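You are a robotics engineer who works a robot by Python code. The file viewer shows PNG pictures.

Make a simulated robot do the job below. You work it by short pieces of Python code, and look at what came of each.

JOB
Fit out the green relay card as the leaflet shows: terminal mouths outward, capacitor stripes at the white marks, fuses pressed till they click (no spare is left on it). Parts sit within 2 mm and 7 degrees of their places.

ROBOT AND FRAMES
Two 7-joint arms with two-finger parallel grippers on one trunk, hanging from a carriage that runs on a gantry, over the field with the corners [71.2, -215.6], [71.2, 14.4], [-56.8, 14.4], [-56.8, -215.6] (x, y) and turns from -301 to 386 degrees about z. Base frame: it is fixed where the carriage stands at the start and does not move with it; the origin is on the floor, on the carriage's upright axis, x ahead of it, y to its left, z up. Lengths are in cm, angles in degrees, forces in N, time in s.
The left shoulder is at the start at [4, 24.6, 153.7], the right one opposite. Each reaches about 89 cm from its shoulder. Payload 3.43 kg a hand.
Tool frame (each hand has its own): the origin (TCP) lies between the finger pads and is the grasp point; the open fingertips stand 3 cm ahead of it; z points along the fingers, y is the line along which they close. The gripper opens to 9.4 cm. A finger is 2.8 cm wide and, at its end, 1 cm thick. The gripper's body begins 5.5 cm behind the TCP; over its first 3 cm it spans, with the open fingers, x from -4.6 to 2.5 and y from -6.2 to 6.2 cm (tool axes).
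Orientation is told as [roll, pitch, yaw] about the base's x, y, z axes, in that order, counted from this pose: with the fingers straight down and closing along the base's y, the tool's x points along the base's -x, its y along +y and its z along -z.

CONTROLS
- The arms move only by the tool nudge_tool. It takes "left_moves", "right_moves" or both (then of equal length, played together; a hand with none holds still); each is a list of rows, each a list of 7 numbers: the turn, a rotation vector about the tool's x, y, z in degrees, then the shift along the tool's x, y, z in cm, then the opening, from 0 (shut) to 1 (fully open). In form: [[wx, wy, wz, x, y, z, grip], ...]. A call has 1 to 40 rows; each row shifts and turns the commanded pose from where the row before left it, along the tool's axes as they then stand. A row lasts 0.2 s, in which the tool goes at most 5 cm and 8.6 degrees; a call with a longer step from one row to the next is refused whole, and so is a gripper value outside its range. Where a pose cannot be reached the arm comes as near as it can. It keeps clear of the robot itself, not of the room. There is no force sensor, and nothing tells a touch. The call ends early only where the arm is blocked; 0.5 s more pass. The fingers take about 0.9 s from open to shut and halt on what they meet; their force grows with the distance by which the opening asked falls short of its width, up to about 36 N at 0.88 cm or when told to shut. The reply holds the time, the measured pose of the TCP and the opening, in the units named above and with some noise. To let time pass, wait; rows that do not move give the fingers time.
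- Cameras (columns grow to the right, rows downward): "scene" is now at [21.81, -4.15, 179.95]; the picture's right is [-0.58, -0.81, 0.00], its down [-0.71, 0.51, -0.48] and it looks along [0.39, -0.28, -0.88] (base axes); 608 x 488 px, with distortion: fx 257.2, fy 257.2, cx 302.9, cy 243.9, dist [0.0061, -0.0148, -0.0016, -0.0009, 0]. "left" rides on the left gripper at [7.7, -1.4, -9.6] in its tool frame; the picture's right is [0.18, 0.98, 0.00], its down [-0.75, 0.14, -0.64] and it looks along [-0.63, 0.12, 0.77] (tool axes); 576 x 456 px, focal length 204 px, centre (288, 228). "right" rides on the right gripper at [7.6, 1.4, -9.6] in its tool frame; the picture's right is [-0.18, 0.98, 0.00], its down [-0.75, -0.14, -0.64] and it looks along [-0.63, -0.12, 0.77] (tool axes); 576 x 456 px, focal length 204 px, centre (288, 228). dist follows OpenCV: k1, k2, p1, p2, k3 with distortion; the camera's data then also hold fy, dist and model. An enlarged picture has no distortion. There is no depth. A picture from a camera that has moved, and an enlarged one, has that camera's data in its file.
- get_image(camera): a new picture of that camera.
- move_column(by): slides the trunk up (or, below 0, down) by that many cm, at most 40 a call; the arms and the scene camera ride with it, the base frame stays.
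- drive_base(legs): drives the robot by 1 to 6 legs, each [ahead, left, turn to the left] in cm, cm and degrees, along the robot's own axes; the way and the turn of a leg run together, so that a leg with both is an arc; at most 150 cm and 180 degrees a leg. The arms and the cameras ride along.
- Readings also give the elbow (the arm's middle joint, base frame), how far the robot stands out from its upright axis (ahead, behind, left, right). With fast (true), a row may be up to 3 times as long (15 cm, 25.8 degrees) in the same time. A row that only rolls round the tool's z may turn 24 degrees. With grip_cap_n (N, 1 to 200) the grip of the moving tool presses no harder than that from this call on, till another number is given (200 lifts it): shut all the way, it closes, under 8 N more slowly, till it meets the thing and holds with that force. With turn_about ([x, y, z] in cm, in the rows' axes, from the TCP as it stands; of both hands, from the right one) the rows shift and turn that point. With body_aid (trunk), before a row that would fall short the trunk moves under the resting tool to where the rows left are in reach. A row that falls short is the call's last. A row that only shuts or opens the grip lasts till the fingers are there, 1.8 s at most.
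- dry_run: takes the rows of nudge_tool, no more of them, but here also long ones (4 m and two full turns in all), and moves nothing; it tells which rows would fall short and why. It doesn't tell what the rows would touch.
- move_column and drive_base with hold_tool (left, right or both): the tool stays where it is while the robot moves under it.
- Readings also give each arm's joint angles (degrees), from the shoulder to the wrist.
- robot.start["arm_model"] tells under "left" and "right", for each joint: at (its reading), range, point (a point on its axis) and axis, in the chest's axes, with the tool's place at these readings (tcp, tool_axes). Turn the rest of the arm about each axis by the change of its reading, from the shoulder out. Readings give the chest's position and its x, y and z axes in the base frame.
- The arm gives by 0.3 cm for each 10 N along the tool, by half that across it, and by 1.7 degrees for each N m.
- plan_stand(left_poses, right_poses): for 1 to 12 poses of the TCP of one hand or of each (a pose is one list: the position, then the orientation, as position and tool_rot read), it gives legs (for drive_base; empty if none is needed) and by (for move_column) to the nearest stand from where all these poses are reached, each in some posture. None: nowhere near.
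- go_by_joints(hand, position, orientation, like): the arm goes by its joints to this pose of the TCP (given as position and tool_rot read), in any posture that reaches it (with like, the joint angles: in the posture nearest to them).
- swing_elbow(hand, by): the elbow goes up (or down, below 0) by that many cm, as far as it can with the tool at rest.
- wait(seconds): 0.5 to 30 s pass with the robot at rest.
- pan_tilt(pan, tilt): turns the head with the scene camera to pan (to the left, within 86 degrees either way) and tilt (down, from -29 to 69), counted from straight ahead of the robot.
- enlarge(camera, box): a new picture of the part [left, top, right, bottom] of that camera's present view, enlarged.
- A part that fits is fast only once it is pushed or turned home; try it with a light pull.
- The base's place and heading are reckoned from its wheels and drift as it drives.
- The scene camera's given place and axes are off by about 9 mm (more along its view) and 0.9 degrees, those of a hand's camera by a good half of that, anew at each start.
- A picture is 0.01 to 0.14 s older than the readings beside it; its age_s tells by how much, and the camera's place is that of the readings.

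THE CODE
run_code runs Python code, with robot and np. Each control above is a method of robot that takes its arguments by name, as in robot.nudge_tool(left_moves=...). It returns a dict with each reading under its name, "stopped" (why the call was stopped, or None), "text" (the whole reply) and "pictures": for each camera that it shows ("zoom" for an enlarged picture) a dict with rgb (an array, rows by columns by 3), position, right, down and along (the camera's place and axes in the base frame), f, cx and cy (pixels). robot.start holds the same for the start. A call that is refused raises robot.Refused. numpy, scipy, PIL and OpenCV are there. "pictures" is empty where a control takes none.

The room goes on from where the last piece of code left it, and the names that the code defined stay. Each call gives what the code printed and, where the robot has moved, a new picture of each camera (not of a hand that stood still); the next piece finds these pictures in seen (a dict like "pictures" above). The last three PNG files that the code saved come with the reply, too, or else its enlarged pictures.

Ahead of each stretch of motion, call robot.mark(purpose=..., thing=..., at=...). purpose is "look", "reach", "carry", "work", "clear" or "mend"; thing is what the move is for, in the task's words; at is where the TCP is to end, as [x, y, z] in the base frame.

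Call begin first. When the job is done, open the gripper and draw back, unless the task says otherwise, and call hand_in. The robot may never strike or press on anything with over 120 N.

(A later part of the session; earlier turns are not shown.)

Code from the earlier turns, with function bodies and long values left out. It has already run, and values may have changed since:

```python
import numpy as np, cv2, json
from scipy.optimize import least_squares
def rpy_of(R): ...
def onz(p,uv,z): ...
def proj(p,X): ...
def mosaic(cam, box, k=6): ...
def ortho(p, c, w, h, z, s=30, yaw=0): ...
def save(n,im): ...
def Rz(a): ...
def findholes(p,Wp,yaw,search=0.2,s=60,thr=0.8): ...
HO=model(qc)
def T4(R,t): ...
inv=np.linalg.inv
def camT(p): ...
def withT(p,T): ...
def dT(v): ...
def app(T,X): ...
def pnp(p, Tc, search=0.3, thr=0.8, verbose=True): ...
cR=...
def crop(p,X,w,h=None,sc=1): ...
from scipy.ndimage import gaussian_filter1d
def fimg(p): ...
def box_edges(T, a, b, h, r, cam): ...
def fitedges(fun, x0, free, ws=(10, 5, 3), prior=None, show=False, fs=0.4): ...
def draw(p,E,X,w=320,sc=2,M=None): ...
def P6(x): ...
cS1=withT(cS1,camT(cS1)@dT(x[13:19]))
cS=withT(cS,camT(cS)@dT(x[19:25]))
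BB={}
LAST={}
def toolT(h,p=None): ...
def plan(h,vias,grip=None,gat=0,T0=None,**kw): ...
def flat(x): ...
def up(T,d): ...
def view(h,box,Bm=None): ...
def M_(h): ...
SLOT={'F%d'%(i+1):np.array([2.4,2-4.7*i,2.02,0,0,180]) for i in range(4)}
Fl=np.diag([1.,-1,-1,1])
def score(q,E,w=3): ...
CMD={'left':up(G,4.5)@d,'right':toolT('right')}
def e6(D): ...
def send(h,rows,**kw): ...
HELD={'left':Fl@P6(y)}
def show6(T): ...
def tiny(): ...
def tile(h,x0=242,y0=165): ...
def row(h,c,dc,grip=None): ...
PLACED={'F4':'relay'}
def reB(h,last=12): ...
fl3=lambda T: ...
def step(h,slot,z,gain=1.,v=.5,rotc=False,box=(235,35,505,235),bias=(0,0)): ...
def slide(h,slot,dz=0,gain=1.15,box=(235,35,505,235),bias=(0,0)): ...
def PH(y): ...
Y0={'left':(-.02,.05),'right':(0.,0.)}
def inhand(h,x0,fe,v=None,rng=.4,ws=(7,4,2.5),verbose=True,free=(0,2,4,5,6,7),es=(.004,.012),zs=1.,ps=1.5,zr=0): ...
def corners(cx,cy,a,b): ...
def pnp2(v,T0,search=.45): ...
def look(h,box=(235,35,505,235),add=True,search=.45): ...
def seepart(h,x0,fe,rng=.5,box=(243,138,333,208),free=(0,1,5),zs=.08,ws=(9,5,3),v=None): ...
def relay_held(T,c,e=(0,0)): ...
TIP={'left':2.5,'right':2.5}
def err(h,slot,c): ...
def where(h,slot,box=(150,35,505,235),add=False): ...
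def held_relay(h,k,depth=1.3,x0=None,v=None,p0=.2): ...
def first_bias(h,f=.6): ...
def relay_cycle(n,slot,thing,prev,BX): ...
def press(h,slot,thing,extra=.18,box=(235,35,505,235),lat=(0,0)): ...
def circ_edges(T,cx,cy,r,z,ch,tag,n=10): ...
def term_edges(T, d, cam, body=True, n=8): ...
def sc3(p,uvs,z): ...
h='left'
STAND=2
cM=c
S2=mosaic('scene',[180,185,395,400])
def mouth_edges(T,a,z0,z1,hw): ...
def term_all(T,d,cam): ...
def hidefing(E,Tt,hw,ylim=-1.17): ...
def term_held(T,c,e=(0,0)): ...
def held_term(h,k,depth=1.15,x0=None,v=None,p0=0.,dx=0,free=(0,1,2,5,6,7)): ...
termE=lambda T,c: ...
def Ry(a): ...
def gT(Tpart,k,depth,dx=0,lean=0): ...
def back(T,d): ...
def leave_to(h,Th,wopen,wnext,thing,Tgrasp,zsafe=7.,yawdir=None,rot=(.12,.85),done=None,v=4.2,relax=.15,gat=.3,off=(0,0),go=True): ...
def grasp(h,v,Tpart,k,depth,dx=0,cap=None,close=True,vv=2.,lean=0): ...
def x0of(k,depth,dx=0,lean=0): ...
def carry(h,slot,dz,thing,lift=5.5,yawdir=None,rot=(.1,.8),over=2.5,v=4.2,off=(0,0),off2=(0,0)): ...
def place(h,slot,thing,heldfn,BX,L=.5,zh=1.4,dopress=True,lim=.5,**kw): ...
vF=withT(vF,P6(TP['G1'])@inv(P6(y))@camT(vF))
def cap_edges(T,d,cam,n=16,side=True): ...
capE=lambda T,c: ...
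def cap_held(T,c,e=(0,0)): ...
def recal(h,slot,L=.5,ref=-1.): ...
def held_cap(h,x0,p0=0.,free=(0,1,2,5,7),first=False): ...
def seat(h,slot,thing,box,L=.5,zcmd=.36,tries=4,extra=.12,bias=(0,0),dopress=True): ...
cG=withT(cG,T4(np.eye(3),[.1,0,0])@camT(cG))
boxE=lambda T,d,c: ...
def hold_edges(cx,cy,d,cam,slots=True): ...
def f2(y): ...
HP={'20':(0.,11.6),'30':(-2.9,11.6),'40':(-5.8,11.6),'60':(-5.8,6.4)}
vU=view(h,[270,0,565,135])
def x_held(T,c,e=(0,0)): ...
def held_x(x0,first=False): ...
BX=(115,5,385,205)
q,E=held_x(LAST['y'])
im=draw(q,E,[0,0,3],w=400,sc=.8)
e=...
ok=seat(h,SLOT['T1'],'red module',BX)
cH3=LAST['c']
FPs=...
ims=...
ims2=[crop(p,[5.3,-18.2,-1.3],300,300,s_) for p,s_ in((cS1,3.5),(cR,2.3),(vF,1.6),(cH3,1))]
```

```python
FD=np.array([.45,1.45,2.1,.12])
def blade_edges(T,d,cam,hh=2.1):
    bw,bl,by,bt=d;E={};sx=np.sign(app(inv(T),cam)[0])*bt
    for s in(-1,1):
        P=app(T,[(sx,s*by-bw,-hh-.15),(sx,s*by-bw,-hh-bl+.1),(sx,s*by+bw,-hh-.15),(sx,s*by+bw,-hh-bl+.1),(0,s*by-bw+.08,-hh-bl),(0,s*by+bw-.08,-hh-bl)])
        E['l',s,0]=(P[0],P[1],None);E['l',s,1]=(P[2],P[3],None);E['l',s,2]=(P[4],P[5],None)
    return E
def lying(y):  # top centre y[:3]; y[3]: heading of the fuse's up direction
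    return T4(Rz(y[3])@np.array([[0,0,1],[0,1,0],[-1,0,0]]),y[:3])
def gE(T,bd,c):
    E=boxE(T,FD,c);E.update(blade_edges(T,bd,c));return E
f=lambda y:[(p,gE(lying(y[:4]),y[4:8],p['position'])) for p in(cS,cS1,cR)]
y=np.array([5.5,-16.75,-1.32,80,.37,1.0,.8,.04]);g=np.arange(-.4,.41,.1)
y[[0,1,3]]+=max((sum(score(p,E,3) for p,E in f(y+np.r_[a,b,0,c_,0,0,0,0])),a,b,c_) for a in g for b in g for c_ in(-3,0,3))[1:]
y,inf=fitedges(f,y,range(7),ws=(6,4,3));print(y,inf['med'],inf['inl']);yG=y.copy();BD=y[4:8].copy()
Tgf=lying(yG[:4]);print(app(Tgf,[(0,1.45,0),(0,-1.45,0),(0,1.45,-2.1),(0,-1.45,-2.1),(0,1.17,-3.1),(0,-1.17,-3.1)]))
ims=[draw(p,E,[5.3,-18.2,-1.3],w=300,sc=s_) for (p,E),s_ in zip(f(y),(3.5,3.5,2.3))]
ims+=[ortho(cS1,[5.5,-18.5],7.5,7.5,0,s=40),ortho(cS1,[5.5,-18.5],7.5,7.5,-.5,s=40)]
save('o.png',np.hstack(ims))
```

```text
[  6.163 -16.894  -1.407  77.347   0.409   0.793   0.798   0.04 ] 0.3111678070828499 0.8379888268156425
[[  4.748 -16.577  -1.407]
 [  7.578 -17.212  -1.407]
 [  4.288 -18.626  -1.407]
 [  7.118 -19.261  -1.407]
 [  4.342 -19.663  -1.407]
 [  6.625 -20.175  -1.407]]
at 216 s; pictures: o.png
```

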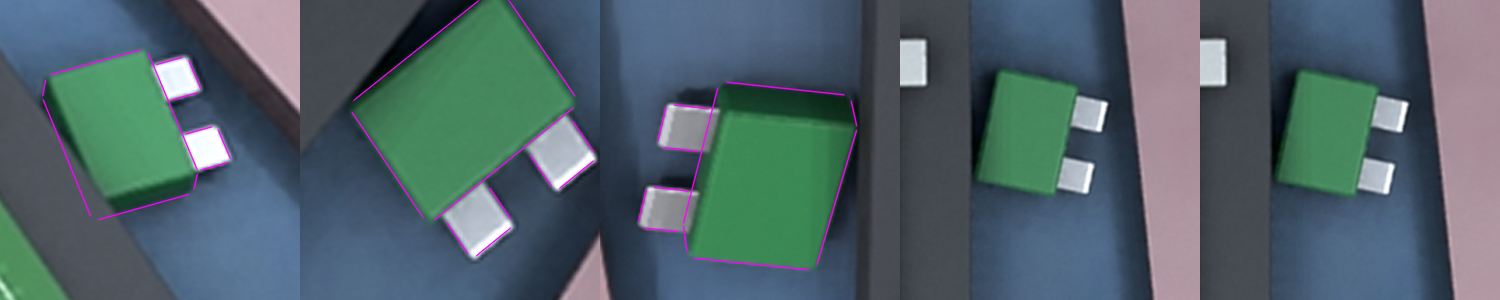

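```python
fuseE=lambda T,c:boxE(T,FD,c)
for n in FPs:FPs[n][2:5]=[1.6,0,0]
FPs['20'][2]=1.63
G=BB[h,2]@gT(flat(FPs['60']),180,1.3);print(fl3(G),rpy_of(G[:3,:3]))
r=leave_to(h,back(G,3.7),4.85,4.2,'blue 60 A fuse',G,zsafe=6,done='red module',relax=.12,gat=.35)
y,v,E=seepart(h,FPs['60'],fuseE,rng=.5);y,v,E=seepart(h,y,fuseE,rng=0,free=(0,1,2,5),zs=.3,v=v,ws=(4,3))
vY=view(h,[60,95,240,235]);vG2=view(h,[385,135,565,275])
save('o.png',np.hstack([draw(v,E,y[:3]-[0,0,1],w=400,sc=1.2),crop(vY,FPs['20'][:3]-[0,0,1.3],400,400,1.2),crop(vG2,[5.7,-18.3,-1.3],600,400,2)]))
```

```text
[56.8, -61.7, 90.8] [0.    0.    0.197]
t 216.5 left [58.4, -13.41, 92.11] [0.1, 0.1, -5.6] w 4.85 q [24.0, 74.0, -83.3, 65.5, -30.6, 6.4, 77.9] 
   meas-cmd [ 0.02 -0.08 -0.11 -0.09 -0.07 -0.19]
t 220.0 left [56.72, -61.62, 94.61] [0.3, 0.0, 0.0] w 4.22 q [25.9, 41.8, -82.7, 108.2, -59.6, -53.9, 137.2] 
   meas-cmd [-0.28 -0.06  0.08  0.2  -0.17 -0.12]
seen [  7.901 -36.664   1.6     0.      0.      5.726] off [-0.09 -0.16  0.    0.    0.   -0.09] med 0.66 inl 0.58 n 76
seen [  7.999 -36.614   1.362   0.      0.      5.867] off [ 0.1   0.05 -0.24  0.    0.    0.14] med 0.25 inl 0.92 n 77
at 220 s; pictures: scene, left, o.png
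```

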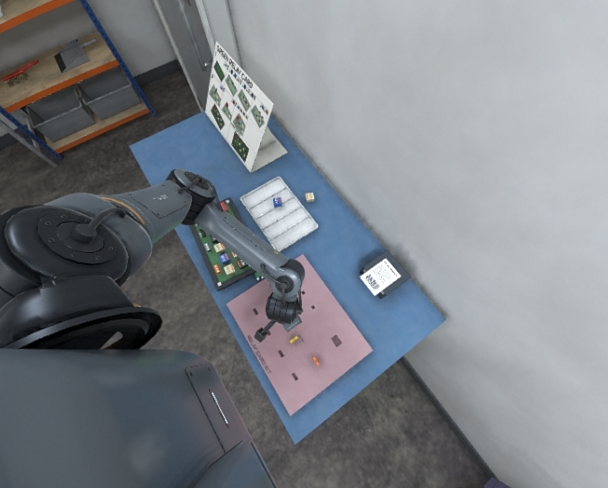

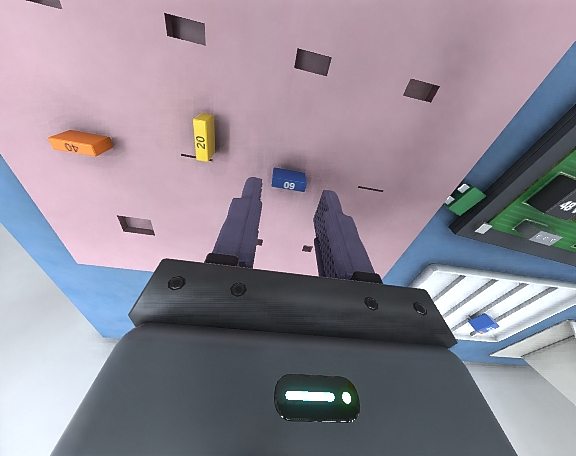

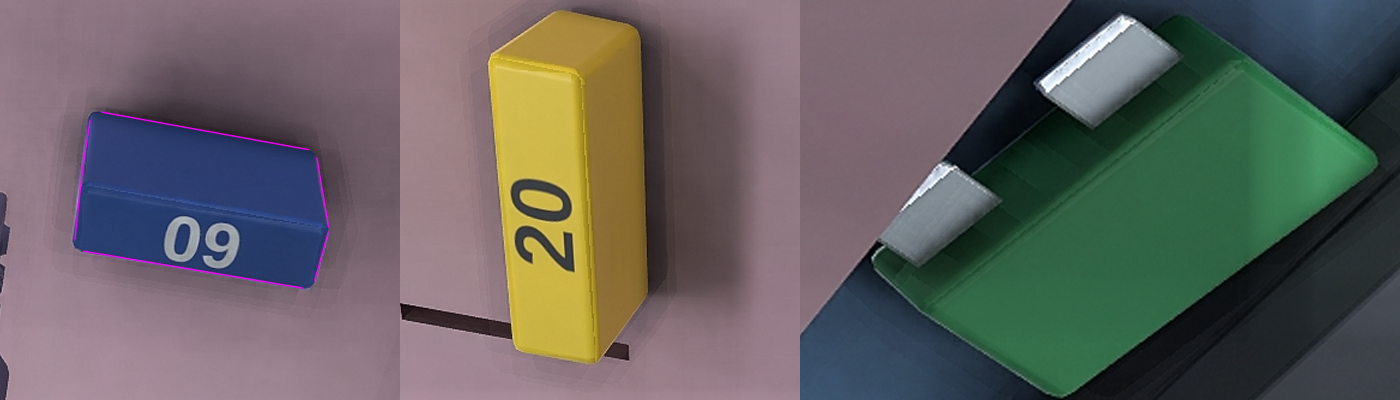

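```python
fimg(vY)
def f(y): return [(v,boxE(P6(np.r_[y[4:7],0,0,y[7]]),y[:4],v['position'])),(vY,boxE(P6(np.r_[y[8:10],y[6]+y[11],0,0,y[10]]),y[:4],vY['position'])),(cM,boxE(P6(np.r_[y[12:14],1.6+y[11],0,0,y[10]]),y[:4],cM['position']))]
y2=np.r_[FD,7.9,-36.66,1.6,5.8,FPs['20'][:2]+[-.09,-.16],-84.4,0,FPs['20'][:2]]
y2,inf=fitedges(f,y2,[0,1,2,3,4,5,7,8,9,10,12,13],ws=(8,4,3));print(y2,inf['med'],inf['inl'])
y3,inf=fitedges(f,y2,[0,1,2,3,4,5,6,7,8,9,10,12,13],ws=(3,));print(y3,inf['med'],inf['inl'])
FD=y3[:4].copy();y=np.r_[y3[4:7],0,0,y3[7]]
r=grasp(h,v,flat(y),180,1.3)
def f_held(T,c,e=(0,0)):
    E=box_edges(T,FD[0]+e[1],FD[1]+e[1],FD[2]+e[1],FD[3],c)
    for k,(a,b,ch) in E.items():
        if k[1]==0 or(k[1]==2 and a[1]<0):E[k]=(a,b,'hide')
        elif k[1]==2 and ch is None:
            if a[2]>b[2]:a,b=b,a
            E[k]=(a+(b-a)*.62,b,ch)
        elif k[1]==1 and ch is None:
            if a[1]>b[1]:a,b=b,a
            E[k]=(a+(b-a)*.1,b,ch)
    return E
def held_f(x0,first=False,p0=0,off=0.,free=(0,2,5)):
    a=np.array(x0,float);a[4]=p0
    y,q,E=inhand(h,a,f_held,rng=.4 if first else .1,free=free,zr=.15 if first else 0);LAST['y']=y;HELD[h]=Fl@PH(y+np.array([.62,0,1,0,0,0])*off);return q,E
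q,E=held_f(x0of(180,1.3),True)
save('o.png',draw(q,E,[0,0,2.7],w=500,sc=1.4))
```

```text
[  0.443   1.44    2.051   0.075   7.89  -36.672   1.6     5.738   6.401 -43.729 -84.319   0.      6.563 -43.584] 0.14596552552920045 0.8381742738589212
[  0.43    1.424   2.05    0.045   7.829 -36.696   1.734   5.793   6.35  -43.69  -84.353   0.      6.558 -43.585] 0.14521234608303413 0.8833333333333333
t 222.1 left [56.6, -61.81, 90.96] [0.0, 0.1, 0.6] w 2.79 q [24.4, 40.5, -85.2, 101.7, -49.0, -52.2, 128.2] 
   meas-cmd [-0.18 -0.08 -0.37  0.31  0.14 -0.25]
inhand [  -0.293   -0.013   -1.913    0.05     0.    -180.258    0.       0.   ] med 0.13 inl 1.00 n 51
at 222 s; pictures: scene, left, o.png
```

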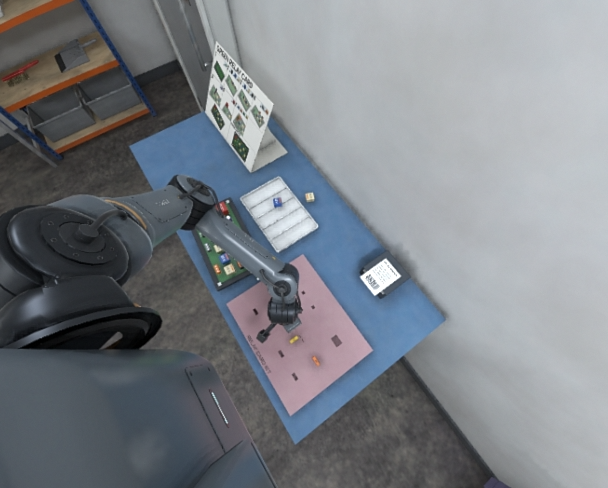

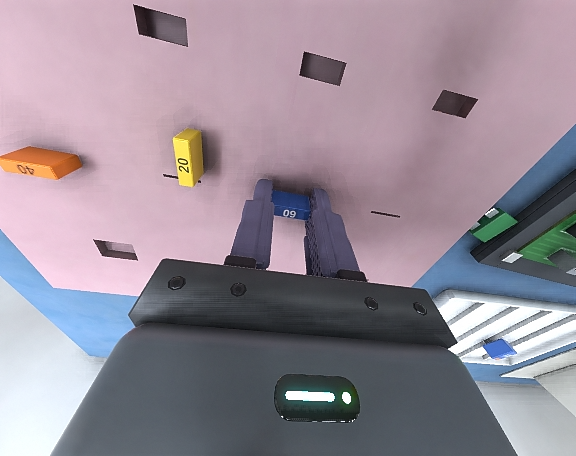

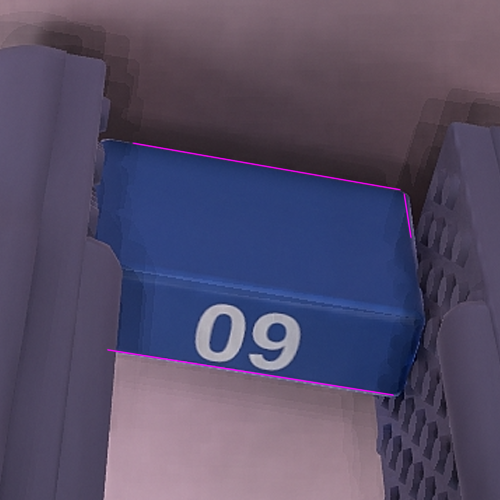

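```python
FD=np.array([.443,1.44,2.06,.075]);q,E=held_f(LAST['y'])
for n,(a,b) in HP.items():SLOT[n]=np.array([a,b,3.2,0,0,0])
TIP[h]=2.95
r=carry(h,SLOT['60'],1.85,'blue 60 A fuse',lift=6,over=2.8)
BX=(115,135,475,275)
q,E=held_f(LAST['y']);c,e=where(h,SLOT['60'],box=BX,add=True)
save('o.png',np.hstack([draw(q,E,[0,0,3.2],w=560,sc=1.6),crop(q,[0,0,3.8],560,560,2.2)]))
```

```text
inhand [  -0.321   -0.013   -1.949    0.05     0.    -180.253    0.       0.   ] med 0.10 inl 1.00 n 51
t 225.7 left [46.6, -17.8, 94.85] [0.0, -0.1, -5.4] w 2.79 q [9.3, 87.6, -86.5, 89.4, -12.8, -1.8, 84.4] 
   meas-cmd [ 0.2  -0.12  0.01  0.17 -0.22 -0.22]
inhand [  -0.231   -0.013   -1.812    0.05     0.    -180.153    0.       0.   ] med 0.10 inl 0.88 n 51
pnp holes 0 marks 16 rms 0.059 vs predicted [-0.11 -0.02 -0.07 -0.   -0.05 -0.07]
   part-slot [-0.294 -0.258  2.24  -0.23  -0.247  0.129]
at 226 s; pictures: scene, left, o.png
```

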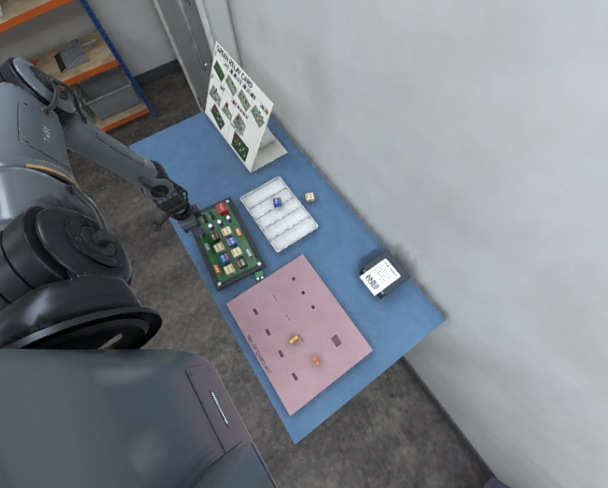

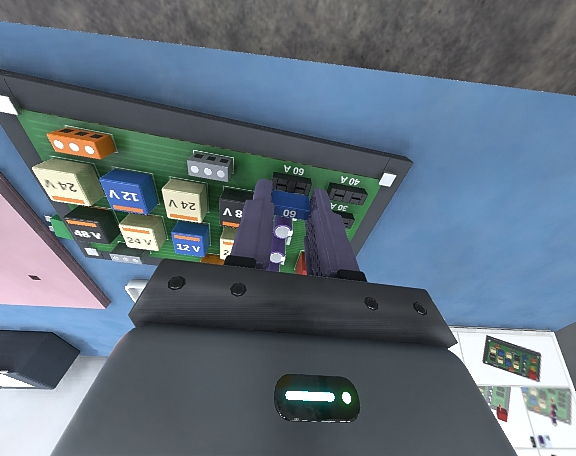

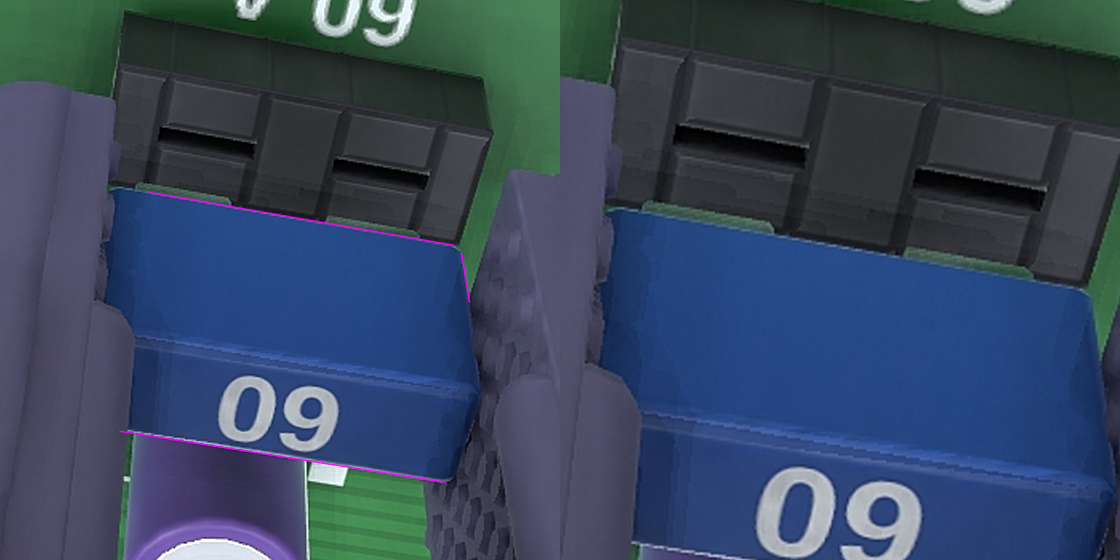

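```python
def blades(h,q,zs=None,show=True):
    T=HELD[h];cam=q['position'];sx=np.sign(app(inv(T),cam)[0]);im=fimg(q)
    ys=np.arange(-1.45,1.451,.005);zz=np.arange(-3.3,-2.3,.01)
    P=app(T,np.stack(np.broadcast_arrays(sx*.03,ys[None,:],zz[:,None]),-1).reshape(-1,3));uv=proj(q,P).reshape(len(zz),len(ys),2).astype(np.float32)
    R=cv2.remap(im,uv[...,0],uv[...,1],cv2.INTER_LINEAR)
    inb=(abs(abs(ys)-.8)<.28);pr=R[:,inb].mean(1);g=np.linalg.norm(gaussian_filter1d(pr,1,axis=0,order=1),axis=1)
    pk=[i for i in range(2,len(zz)-2) if g[i]==g[max(0,i-4):i+5].max() and g[i]>1]
    print('z edges',[(round(zz[i],2),round(float(g[i]),1)) for i in pk])
    return R,ys,zz
R,ys,zz=blades(h,q)
save('o.png',cv2.resize(np.clip(R*2.2,0,255).astype(np.uint8)[::-1],(1162,400)))
```

```text
z edges [(np.float64(-3.25), 1.5), (np.float64(-2.88), 12.6), (np.float64(-2.74), 7.1)]
at 226 s; pictures: o.png
```

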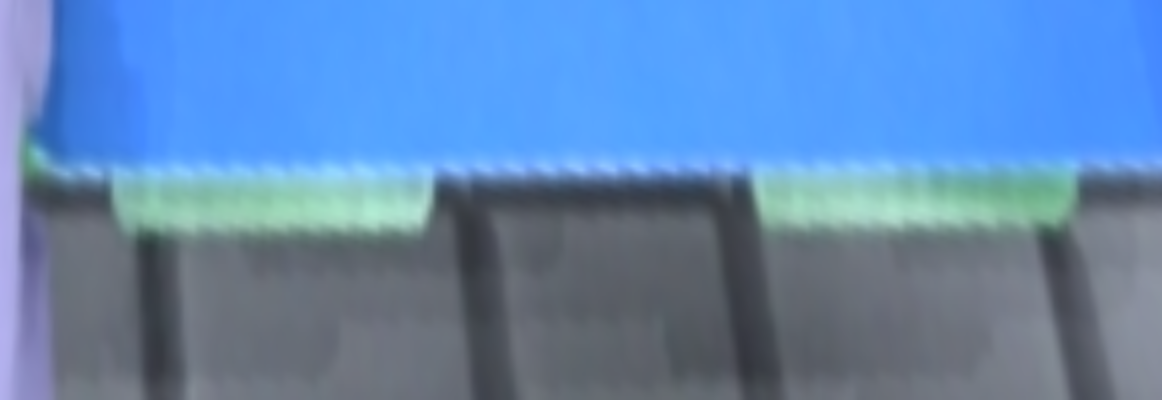

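```python
def by_blades(h,q,ztip=-2.885):
    for it in range(2):
        R,ys,zz=blades(h,q);T=HELD[h]
        inb=(abs(abs(ys)-.8)<.28);pr=R[:,inb].mean(1);g=np.linalg.norm(gaussian_filter1d(pr,1,axis=0,order=1),axis=1)
        k=np.where(abs(zz-ztip)<.09)[0];it_=k[g[k].argmax()];rows_=slice(it_+4,it_+10)
        ln=R[rows_].mean(0);gy=np.linalg.norm(gaussian_filter1d(ln,2,axis=0,order=1),axis=1);ed=[]
        for y0 in(-1.19,-.41,.41,1.19):
            k=np.where(abs(ys-y0)<.075)[0];j=k[gy[k].argmax()];w=slice(j-3,j+4);ed.append((ys[w]*gy[w]**2).sum()/(gy[w]**2).sum())
        ed=np.array(ed);pitch=(ed[2]+ed[3]-ed[0]-ed[1])/2;cen=ed.mean()
        Pt=app(T,[0,cen,zz[it_]-ztip-2.9]);cam=q['position'];Pn=cam+(Pt-cam)*1.6/pitch
        HELD[h]=T4(np.eye(3),Pn-app(T,[0,0,-2.9]))@T
        print('blade edges',ed,'pitch %.3f'%pitch,'tip',zz[it_].round(2),'held',show6(Fl@HELD[h]))
TIP[h]=2.9;by_blades(h,q);LAST['e']=err(h,SLOT['60'],c);print(LAST['e'])
c,e=step(h,SLOT['60'],1.0,gain=.85,box=BX)
c,e=step(h,SLOT['60'],.62,gain=.9,v=.2,box=BX)
save('o.png',crop(c,[-5.8,6.4,1.3],560,400,1.6))
```

```text
z edges [(np.float64(-3.25), 1.5), (np.float64(-2.88), 12.6), (np.float64(-2.74), 7.1)]
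blade edges [-1.17  -0.371  0.436  1.238] pitch 1.608 tip -2.88 held [ -0.191  -0.037  -1.735  -0.05   -0.    179.847]
z edges [(np.float64(-3.25), 1.3), (np.float64(-2.88), 12.7), (np.float64(-2.75), 7.2)]
blade edges [-1.199 -0.402  0.4    1.199] pitch 1.600 tip -2.88 held [ -0.192  -0.037  -1.732  -0.05   -0.    179.847]
[-0.334 -0.234  2.32  -0.23  -0.247  0.129]
t 226.8 left [47.14, -17.49, 93.46] [0.0, 0.0, -5.4] w 2.79 q [9.4, 85.1, -86.2, 86.2, -13.1, -1.2, 84.1] 
   meas-cmd [ 0.1  -0.02 -0.    0.27 -0.14 -0.21]
pnp holes 0 marks 15 rms 0.059 vs predicted [-0.15 -0.03 -0.08 -0.02 -0.03  0.1 ]
   part-slot [-0.036  0.06   0.892 -0.146 -0.182  0.136]
t 227.7 left [47.11, -17.54, 93.2] [-0.1, 0.2, -5.5] w 2.79 q [9.4, 84.7, -86.2, 85.9, -13.3, -1.2, 84.1] 
   meas-cmd [ 0.09 -0.02  0.08  0.22 -0.03 -0.25]
pnp holes 0 marks 14 rms 0.060 vs predicted [-0.05  0.01 -0.11 -0.09 -0.02 -0.02]
   part-slot [-0.032  0.037  0.729 -0.148 -0.079  0.115]
at 228 s; pictures: scene, left, o.png
```

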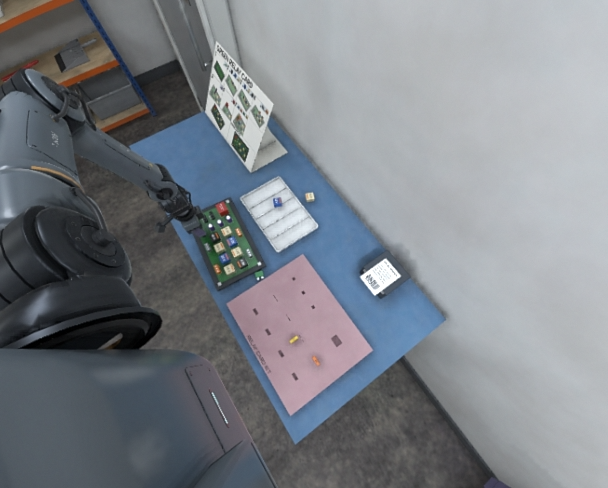

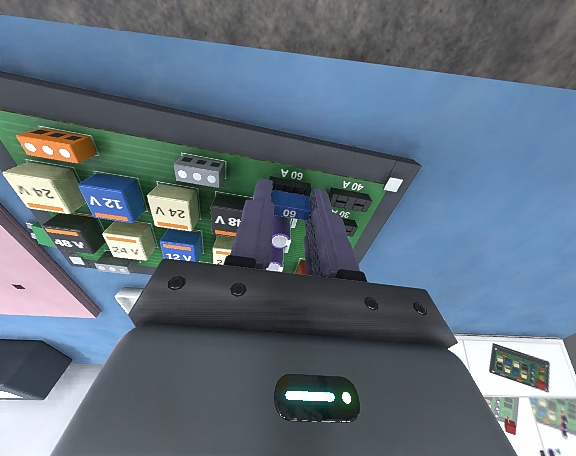

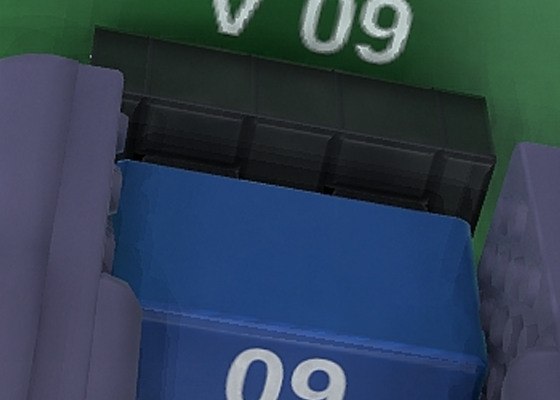

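```python
c,e=slide(h,SLOT['60'],dz=-.18,gain=1.,box=BX)
save('o.png',crop(c,[-5.8,6.4,1.3],560,300,1.6))
```

```text
t 228.4 left [47.14, -17.48, 93.2] [-0.1, 0.3, -5.5] w 2.79 q [9.5, 84.6, -86.1, 85.8, -13.5, -1.2, 84.0] 
   meas-cmd [ 0.05  0.09  0.12  0.25  0.   -0.36]
pnp holes 0 marks 15 rms 0.060 vs predicted [-0.05  0.   -0.12 -0.1  -0.01 -0.02]
   part-slot [-0.032  0.034  0.668 -0.115  0.036  0.073]
at 228 s; pictures: scene, o.png
```

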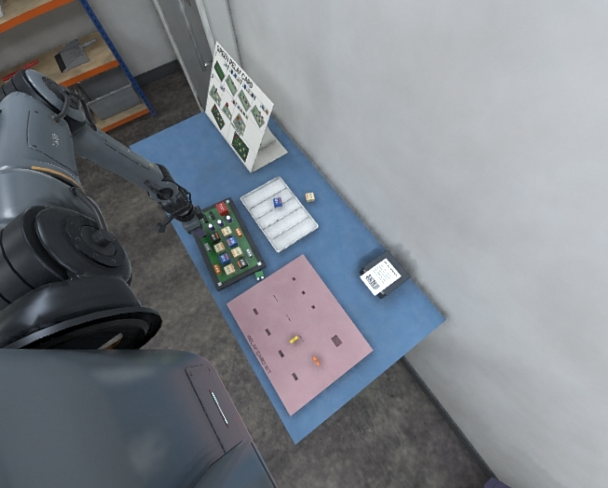

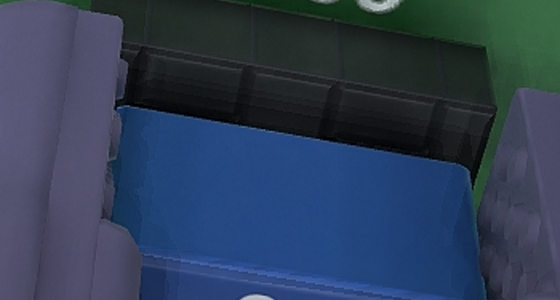

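```python
def slip(h,q0,pt=(0,0,0),w=34,hh=18):
    q1=withT(tile(h),M_(h));u=proj(q0,app(HELD[h],pt))[0];u1=proj(q1,app(HELD[h],pt))[0]
    g=lambda p,u,W_,H_:cv2.getRectSubPix(p['rgb'].astype(np.float32).mean(2),(2*W_+1,2*H_+1),tuple(float(a) for a in u))
    m=25;cc=cv2.matchTemplate(g(q1,u1,w+m,hh+m),g(q0,u,w,hh),cv2.TM_CCOEFF_NORMED);a,b=np.unravel_index(cc.argmax(),cc.shape)
    if min(a,b)>0 and max(a,b)<2*m:
        a,b=a+.5*(cc[a-1,b]-cc[a+1,b])/(cc[a-1,b]-2*cc[a,b]+cc[a+1,b]),b+.5*(cc[a,b-1]-cc[a,b+1])/(cc[a,b-1]-2*cc[a,b]+cc[a,b+1])
    print('slip px (right, down)',round(b-m,2),round(a-m,2),'ncc %.2f'%cc.max(),' ~ cm up %.3f'%((a-m)/52));return (a-m)/52
q0=q;slip(h,q0);tiny()
```

```text
slip px (right, down) 0.04 0.02 ncc 1.00  ~ cm up 0.000
at 228 s; pictures: o.png
```

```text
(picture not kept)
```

```python
def push(h,slot,dz,thing,box,n=3,lat=(0,0)):
    c=LAST['c'];robot.mark(purpose='work',thing=thing,at=fl3(up(CMD[h],dz)))
    send(h,[row(h,c,[lat[0]/n,lat[1]/n,dz/n])]*n+[row(h,c,[0,0,0])]);c,e=where(h,slot,box=box);slip(h,q0);return c,e
c,e=push(h,SLOT['60'],-.9,'blue 60 A fuse',BX)
save('o.png',crop(c,[-5.8,6.4,1.3],560,300,1.6))
```

```text
t 229.3 left [47.04, -17.4, 92.61] [-0.2, 0.2, -5.3] w 2.79 q [9.3, 83.4, -86.1, 84.3, -13.4, -0.7, 83.9] 
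   meas-cmd [ 0.21  0.05  0.05  0.19 -0.05 -0.69]
pnp holes 0 marks 15 rms 0.067 vs predicted [ 0.01 -0.05 -0.05 -0.01 -0.08 -0.  ]
   part-slot [-0.033  0.035  0.042 -0.283  0.042  0.059]
slip px (right, down) 0.07 0.04 ncc 1.00  ~ cm up 0.001
at 229 s; pictures: scene, left, o.png
```

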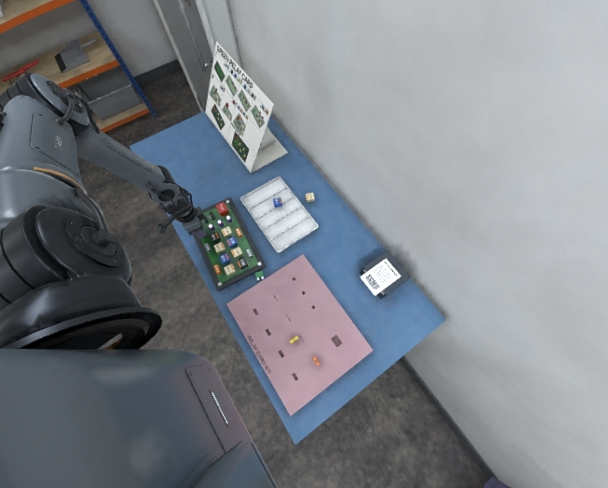

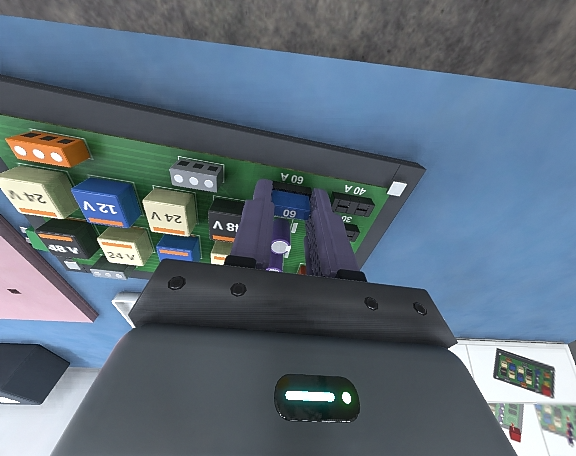

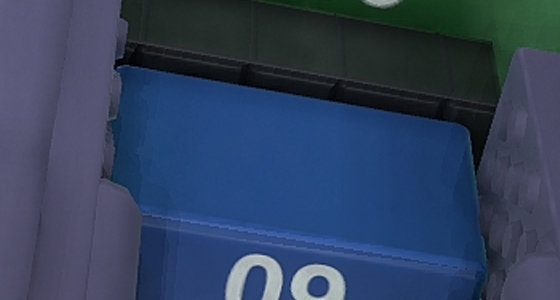

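```python
c,e=push(h,SLOT['60'],-.4,'blue 60 A fuse',BX,n=2)
tiny()
```

```text
t 230.0 left [47.04, -17.38, 92.59] [-0.3, 0.2, -5.3] w 2.79 q [9.3, 83.3, -86.0, 84.2, -13.4, -0.5, 83.8] 
   meas-cmd [ 0.43  0.15  0.07  0.18 -0.06 -1.02]
pnp holes 0 marks 14 rms 0.065 vs predicted [-0.1   0.   -0.06  0.01 -0.06 -0.05]
   part-slot [-0.031  0.046  0.021 -0.447  0.043  0.081]
slip px (right, down) 0.45 0.42 ncc 0.97  ~ cm up 0.008
at 230 s; pictures: scene, o.png
```

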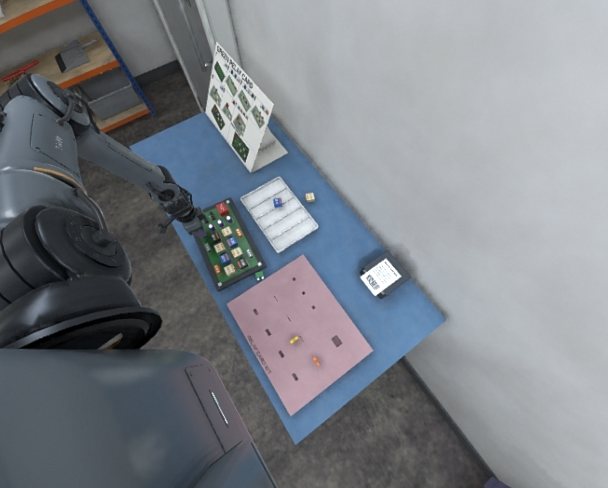

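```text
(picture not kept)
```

```python
c,e=push(h,SLOT['60'],1.1,'blue 60 A fuse',BX,n=3)
tiny()
```

```text
t 230.9 left [47.04, -17.41, 92.61] [0.1, 0.3, -5.4] w 2.79 q [9.2, 83.6, -85.9, 84.5, -13.5, -1.1, 83.9] 
   meas-cmd [ 0.1   0.23 -0.03  0.16  0.    0.07]
pnp holes 0 marks 15 rms 0.068 vs predicted [-0.14 -0.09 -0.01 -0.04 -0.09 -0.07]
   part-slot [-0.032  0.047  0.035 -0.146  0.083  0.07 ]
slip px (right, down) 0.67 0.36 ncc 0.97  ~ cm up 0.007
at 231 s; pictures: scene, o.png
```

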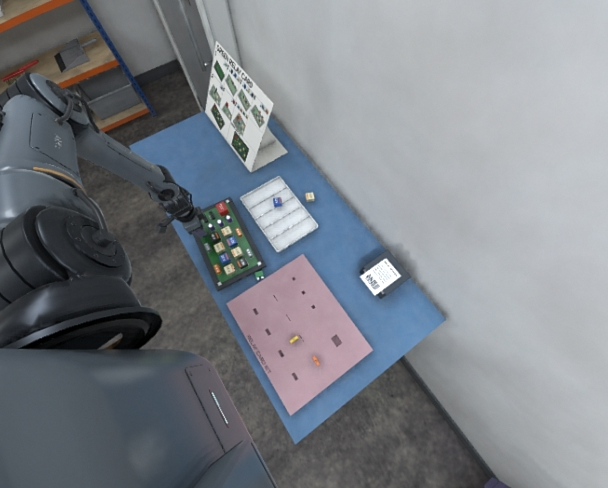

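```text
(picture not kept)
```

```python
PLACED['60']='fuse';reB(h)
FPs['20']=np.array([6.56,-43.58,1.6,0,0,-84.35])
G=BB[h,2]@gT(flat(FPs['20']),180,1.3);print(fl3(G),rpy_of(G[:3,:3]))
r=leave_to(h,back(G,3.7),3.6,4.2,'yellow 20 A fuse',G,zsafe=6,done='blue 60 A fuse',relax=0.,gat=.3)
y,v,E=seepart(h,FPs['20'],fuseE,rng=.5)
save('o.png',draw(v,E,y[:3]-[0,0,1],w=400,sc=1.2))
```

```text
B [ -5.622  52.469 -24.545  87.553]
[54.7, -68.6, 90.9] [  0.      0.    -89.972]
t 231.9 left [47.35, -17.57, 92.69] [0.2, 0.2, -5.4] w 3.59 q [9.4, 83.8, -85.7, 84.9, -13.9, -1.2, 83.9] 
   meas-cmd [ 0.02  0.19  0.05 -0.06 -0.08 -0.25]
t 235.8 left [54.64, -68.77, 94.73] [0.1, 0.2, -90.0] w 4.19 q [28.1, 30.2, -87.9, 104.8, -66.3, -58.0, 59.9] 
   meas-cmd [-0.06  0.04  0.08 -0.15 -0.23 -0.2 ]
seen [  6.193 -43.804   1.6     0.      0.    -84.356] off [-0.37 -0.22  0.    0.    0.   -0.01] med 0.16 inl 0.72 n 80
at 236 s; pictures: scene, left, o.png
```

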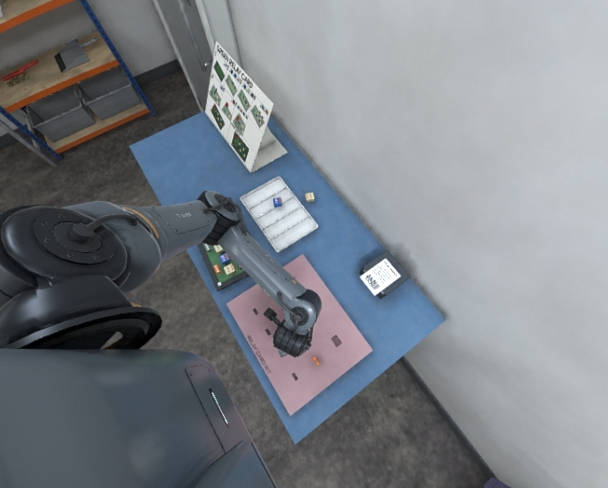

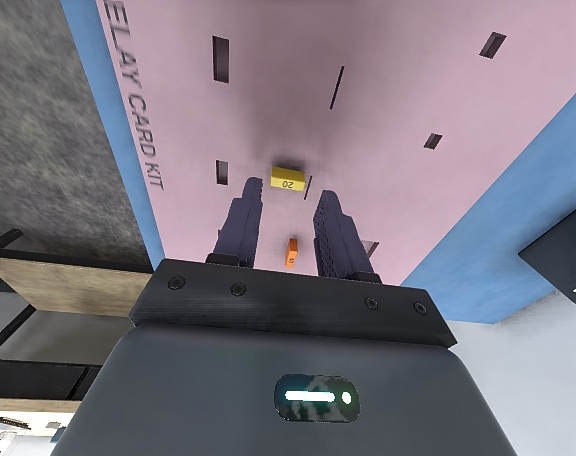

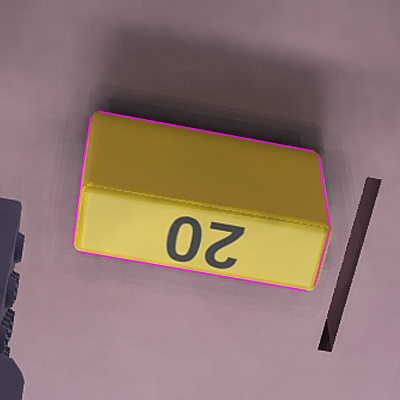

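```python
r=grasp(h,v,flat(y),180,1.3)
Y0['left']=(-.03,.05)
q,E=held_f(x0of(180,1.3),True);save('o.png',draw(q,E,[0,0,3.2],w=460,sc=1.3))
if 2.65<r['left_width']<2.95:
    r=carry(h,SLOT['20'],1.7,'yellow 20 A fuse',lift=6.5,over=3.3)
    BX=(145,45,415,255)
    q,E=held_f(LAST['y']);q0=q
    R,ys,zz=blades(h,q);c,e=where(h,SLOT['20'],box=BX,add=True)
    save('o.png',np.hstack([draw(q,E,[0,0,3.2],w=460,sc=1.3),cv2.resize(np.clip(R*1.5,0,255).astype(np.uint8)[::-1],(700,460))]))
```

```text
t 238.0 left [54.41, -68.5, 90.71] [0.2, 0.1, -89.9] w 2.77 q [27.7, 29.8, -92.2, 98.4, -52.7, -56.0, 49.0] 
   meas-cmd [-0.19  0.12  0.11  0.19 -0.2  -0.12]
inhand [  -0.206   -0.03    -1.682    0.05     0.    -179.914    0.       0.   ] med 0.08 inl 0.90 n 51
t 242.2 left [53.37, -13.01, 95.88] [-1.8, -0.9, -5.8] w 2.9 q [13.9, 84.3, -78.9, 77.3, -24.5, 7.9, 79.8] 
   meas-cmd [ 1.71 -0.92 -0.02 -0.01 -0.06 -1.69]
inhand [  -0.1     -0.03    -1.399    0.05     0.    -173.711    0.       0.   ] med 0.09 inl 0.69 n 32
z edges []
Traceback (most recent call last):
  File "code105", line 9, in <module>
    R,ys,zz=blades(h,q);c,e=where(h,SLOT['20'],box=BX,add=True)
                            ~~~~~^^^^^^^^^^^^^^^^^^^^^^^^^^^^^^
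  File "code55", line 7, in where
    c=look(h,box=box,add=add);e=err(h,slot,c)
  File "code53", line 44, in look
    print('pnp holes',len(c['holes']),'marks',len(c['lm']),'rms %.3f'%c['rms'],'vs predicted',e6(inv(T0)@camT(c)).round(2))
                          ~^^^^^^^^^
TypeError: 'NoneType' object is not subscriptable
at 242 s; pictures: scene, left, o.png
```

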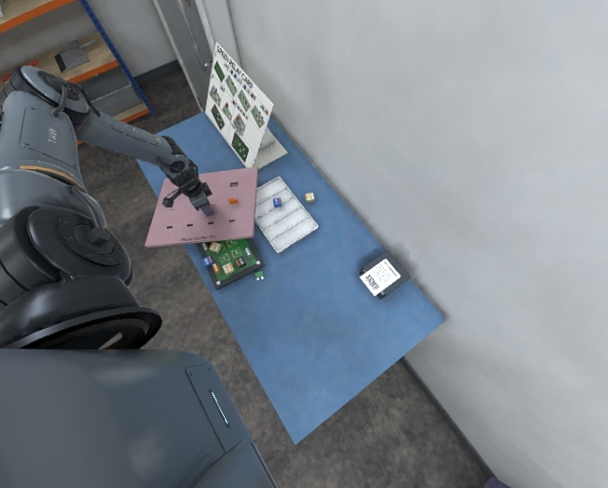

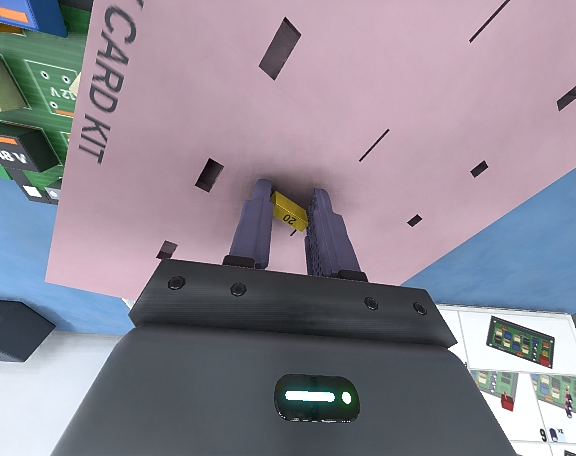

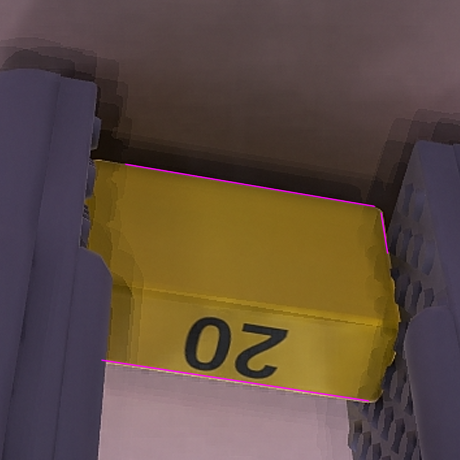

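```python
print(LAST['r']['text'])
S3=mosaic('scene',[135,155,340,300])
save('a.png',S3['rgb'][:900,:1270])
L3=mosaic('left',[0,0,170,330],k=4)
save('b.png',L3['rgb'][:1340,:700])
```

```text
time: 242.2
left_position: [53.37, -13.01, 95.88]
left_tool_rot: [-1.8, -0.9, -5.8]
left_width: 2.9
left_joint angles: [13.9, 84.3, -78.9, 77.3, -24.5, 7.9, 79.8]
left_elbow: [41.84, -19.72, 147.78]
right_position: [72.75, -122.43, 111.65]
right_tool_rot: [0.0, 0.0, 0.5]
right_width: 9.39
right_joint angles: [19.9, 70.7, -33.7, 104.3, -82.3, -20.7, 111.7]
right_elbow: [47.31, -133.92, 142.51]
left joints allow a turn about the tool's z of: [250.0, -90.0]
trunk travel left (down, up): [-69.1, 9.0]
robot x, y, heading: [36.17, -78.1, 0.4]
stands out: [42.9, 9.4, 70.3, 63.7]
chest position: [35.92, -78.09, 153.64]
chest axes: [[1.0, 0.0086, 0.0004], [-0.0086, 1.0, 0.0008], [-0.0004, -0.0008, 1.0]]
head pan, tilt: [55.0, 68.7]
at 242 s; pictures: a.png, b.png
```

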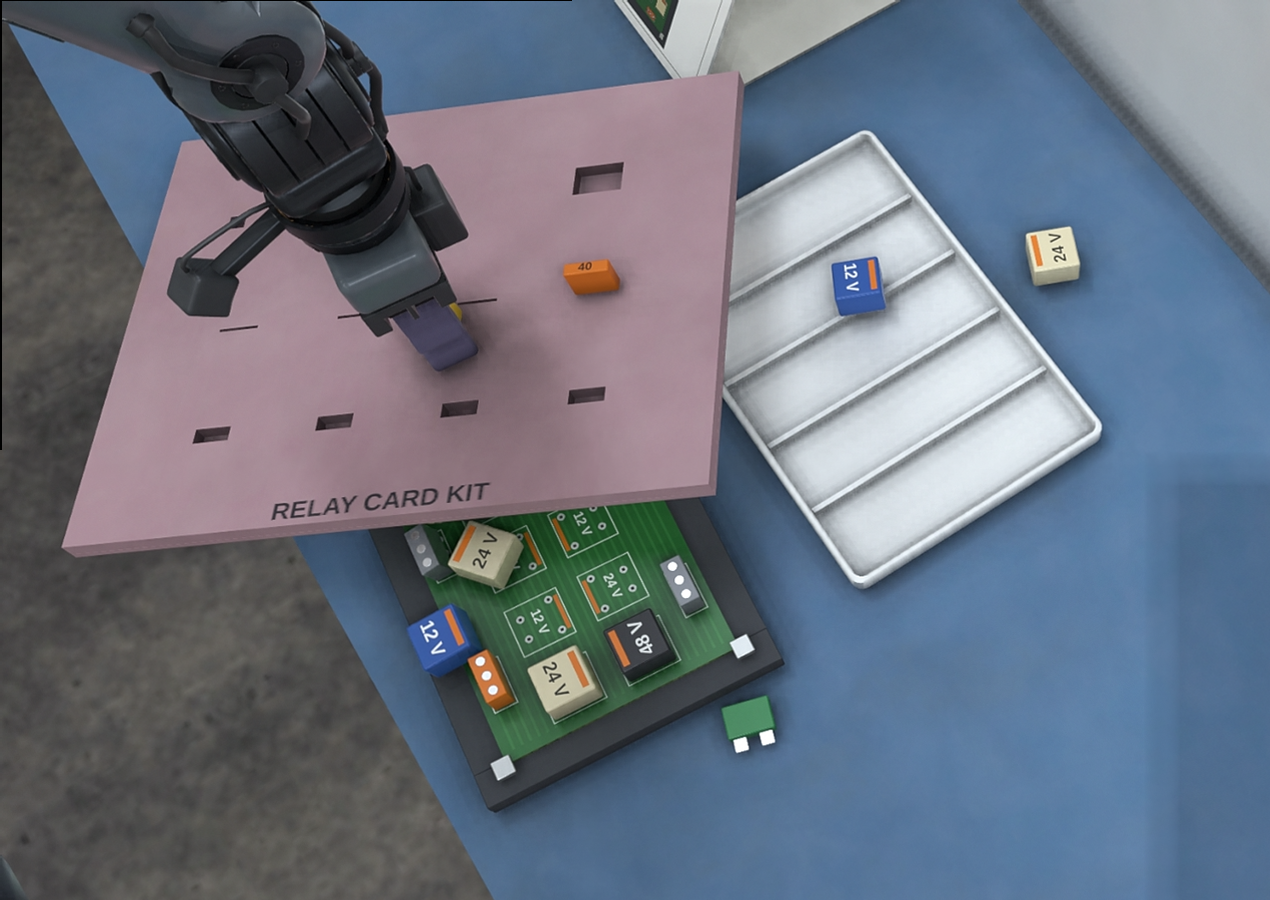

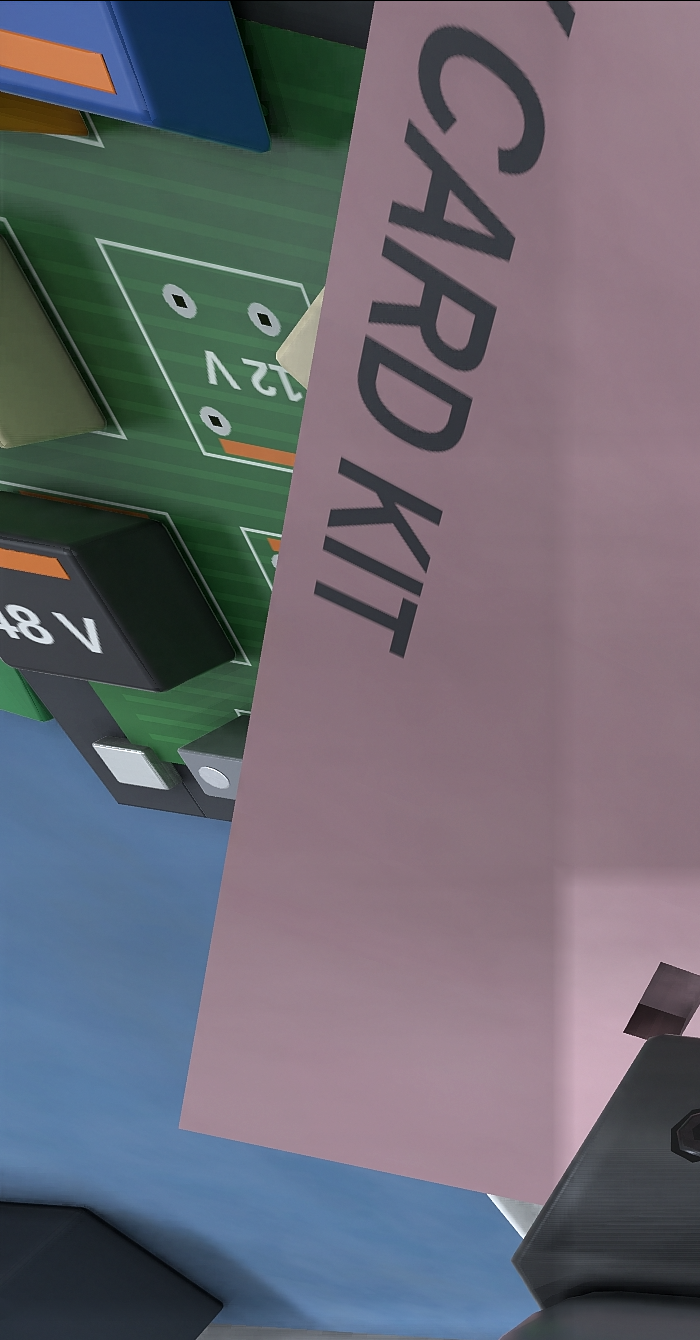

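```python
def regscene(S,Tg,rng=1.2):
    best_=None
    for dx in np.arange(-rng,rng+.01,.4):
        for dy in np.arange(-rng,rng+.01,.4):
            T=Tg.copy();T[:2,3]+=[dx,dy];q=withT(S,T);q['g']=S.setdefault('g',S['rgb'][...,0].astype(np.float32))
            n=len(findholes(q,HO,0,search=.25,thr=.65))
            if best_ is None or n>best_[0]:best_=(n,T)
    return best_
dS1=inv(cS1['Trep'])@BB['left',1]@camT(cS1)
n,T=regscene(S2,inv(BB[h,2])@camT(S2)@dS1);print(n)
cS2=pnp(S2,T,thr=.6);cS2['Trep']=camT(S2);dS2=inv(camT(S2))@BB[h,2]@camT(cS2);print(e6(dS2),e6(dS1))
def sview(S): q=withT(S,inv(BB[h,STAND])@camT(S)@dS2);q['Trep']=camT(S);return q
cS3=sview(S3);hh_=findholes(cS3,HO,0,search=.3,thr=.6);print(len(hh_),(onz(cS3,hh_[:,1:3],0)-HO[hh_[:,0].astype(int)]).mean(0))
MC=np.array([onz(cS,[(647,487)],-.5)[0],onz(cS,[(947,821)],-.5)[0],onz(cS,[(1053,245)],-.5)[0]]);print(MC,onz(cS1,np.array([(378,120),(44,652),(1044,579)])+[380,400],-.5))
MATc=np.array([[23.2,-18.85,-.5],[-8.55,-22.1,-.5],[27.3,-58.7,-.5],[-4.45,-61.95,-.5]])
uv=np.array([(181,142),(63,547),(737,72),(709,486)])
feat=np.array([[7.24,-28.56,-.5],[-.72,-29.42,-.5],[18.5,-50.55,-.5]]);fuv=np.array([(238,328),(211,434),(598,178)])
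def matfit(p,X,uv,T0):
    s=least_squares(lambda d:(proj(p,app(T0@dT(d),X))-uv).ravel(),np.zeros(6));print('res',np.abs(s.fun).max().round(1));return T0@dT(s.x)
F0=np.array([6.56,-43.58,-.5]);T0=T4(Rz(55),[0,11.6,4.5])@T4(np.eye(3),-F0)
Tm=matfit(cS3,np.r_[MATc,feat],np.r_[uv,fuv],T0);print(app(Tm,MATc),app(Tm,F0),show6(Tm)[3:]);print(app(BB[h,2],app(Tm,MATc)))
print('tool',show6(inv(BB[h,2])@toolT(h)))
print('leaflet corner',app(BB[h,2],onz(cS2,[(0,0)],0))[0]*0,onz(cS3,[(680,76),(745,85),(897,3)],-1.77))
tiny()
```

```text
37
pnp n 37 rms 0.098 cam [  8.212 -47.099  88.932]
[ 0.626 -0.191  0.025  0.099  0.051  2.787] [ 0.472 -0.296 -0.12   0.059 -0.179  2.656]
code107:14: RuntimeWarning: Mean of empty slice.
  cS3=sview(S3);hh_=findholes(cS3,HO,0,search=.3,thr=.6);print(len(hh_),(onz(cS3,hh_[:,1:3],0)-HO[hh_[:,0].astype(int)]).mean(0))
numpy/_core/_methods.py:136: RuntimeWarning: invalid value encountered in divide
  ret = um.true_divide(
0 [nan nan nan]
[[ 23.168 -18.86   -0.5  ]
 [ -8.489 -22.104  -0.5  ]
 [ 27.22  -58.563  -0.5  ]] [[ 23.227 -18.917  -0.5  ]
 [ -8.375 -22.236  -0.5  ]
 [ 27.381 -58.614  -0.5  ]]
res 1.7
[[-11.143  38.597  -0.712]
 [-25.617  10.347   2.613]
 [ 24.466  20.983   4.445]
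 [  9.991  -7.267   7.77 ]] [ 0.564 11.633  4.225] [-8.008  5.194 57.052]
[[ 45.161  14.958  86.84 ]
 [ 27.989 -11.738  90.165]
 [ 78.873  -6.06   91.998]
 [ 61.7   -32.756  95.323]]
tool [  -0.2     11.507    8.276 -178.335    0.918  179.95 ]
leaflet corner [0. 0. 0.] [[21.856 27.675 -1.77 ]
 [25.61  24.694 -1.77 ]
 [38.51  25.952 -1.77 ]]
at 242 s; pictures: o.png
```

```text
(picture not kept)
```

```python
robot.mark(purpose='mend',thing='pink mat stuck on the yellow fuse',at=fl3(up(CMD[h],11)))
T0=CMD[h];r=send(h,plan(h,[up(T0,11)],T0=T0,v=1.5,ramp=2.5))
S4=mosaic('scene',[115,135,300,300]);cS4=sview(S4)
save('a.png',S4['rgb'][:1000,:1150])
```

```text
t 245.4 left [53.22, -12.97, 105.22] [0.1, 0.1, -5.8] w 2.86 q [15.2, 99.4, -75.8, 93.9, -29.5, 5.6, 83.2] 
   meas-cmd [-0.2   0.11  0.07  0.13 -0.04 -0.11]
at 246 s; pictures: scene, left, a.png
```

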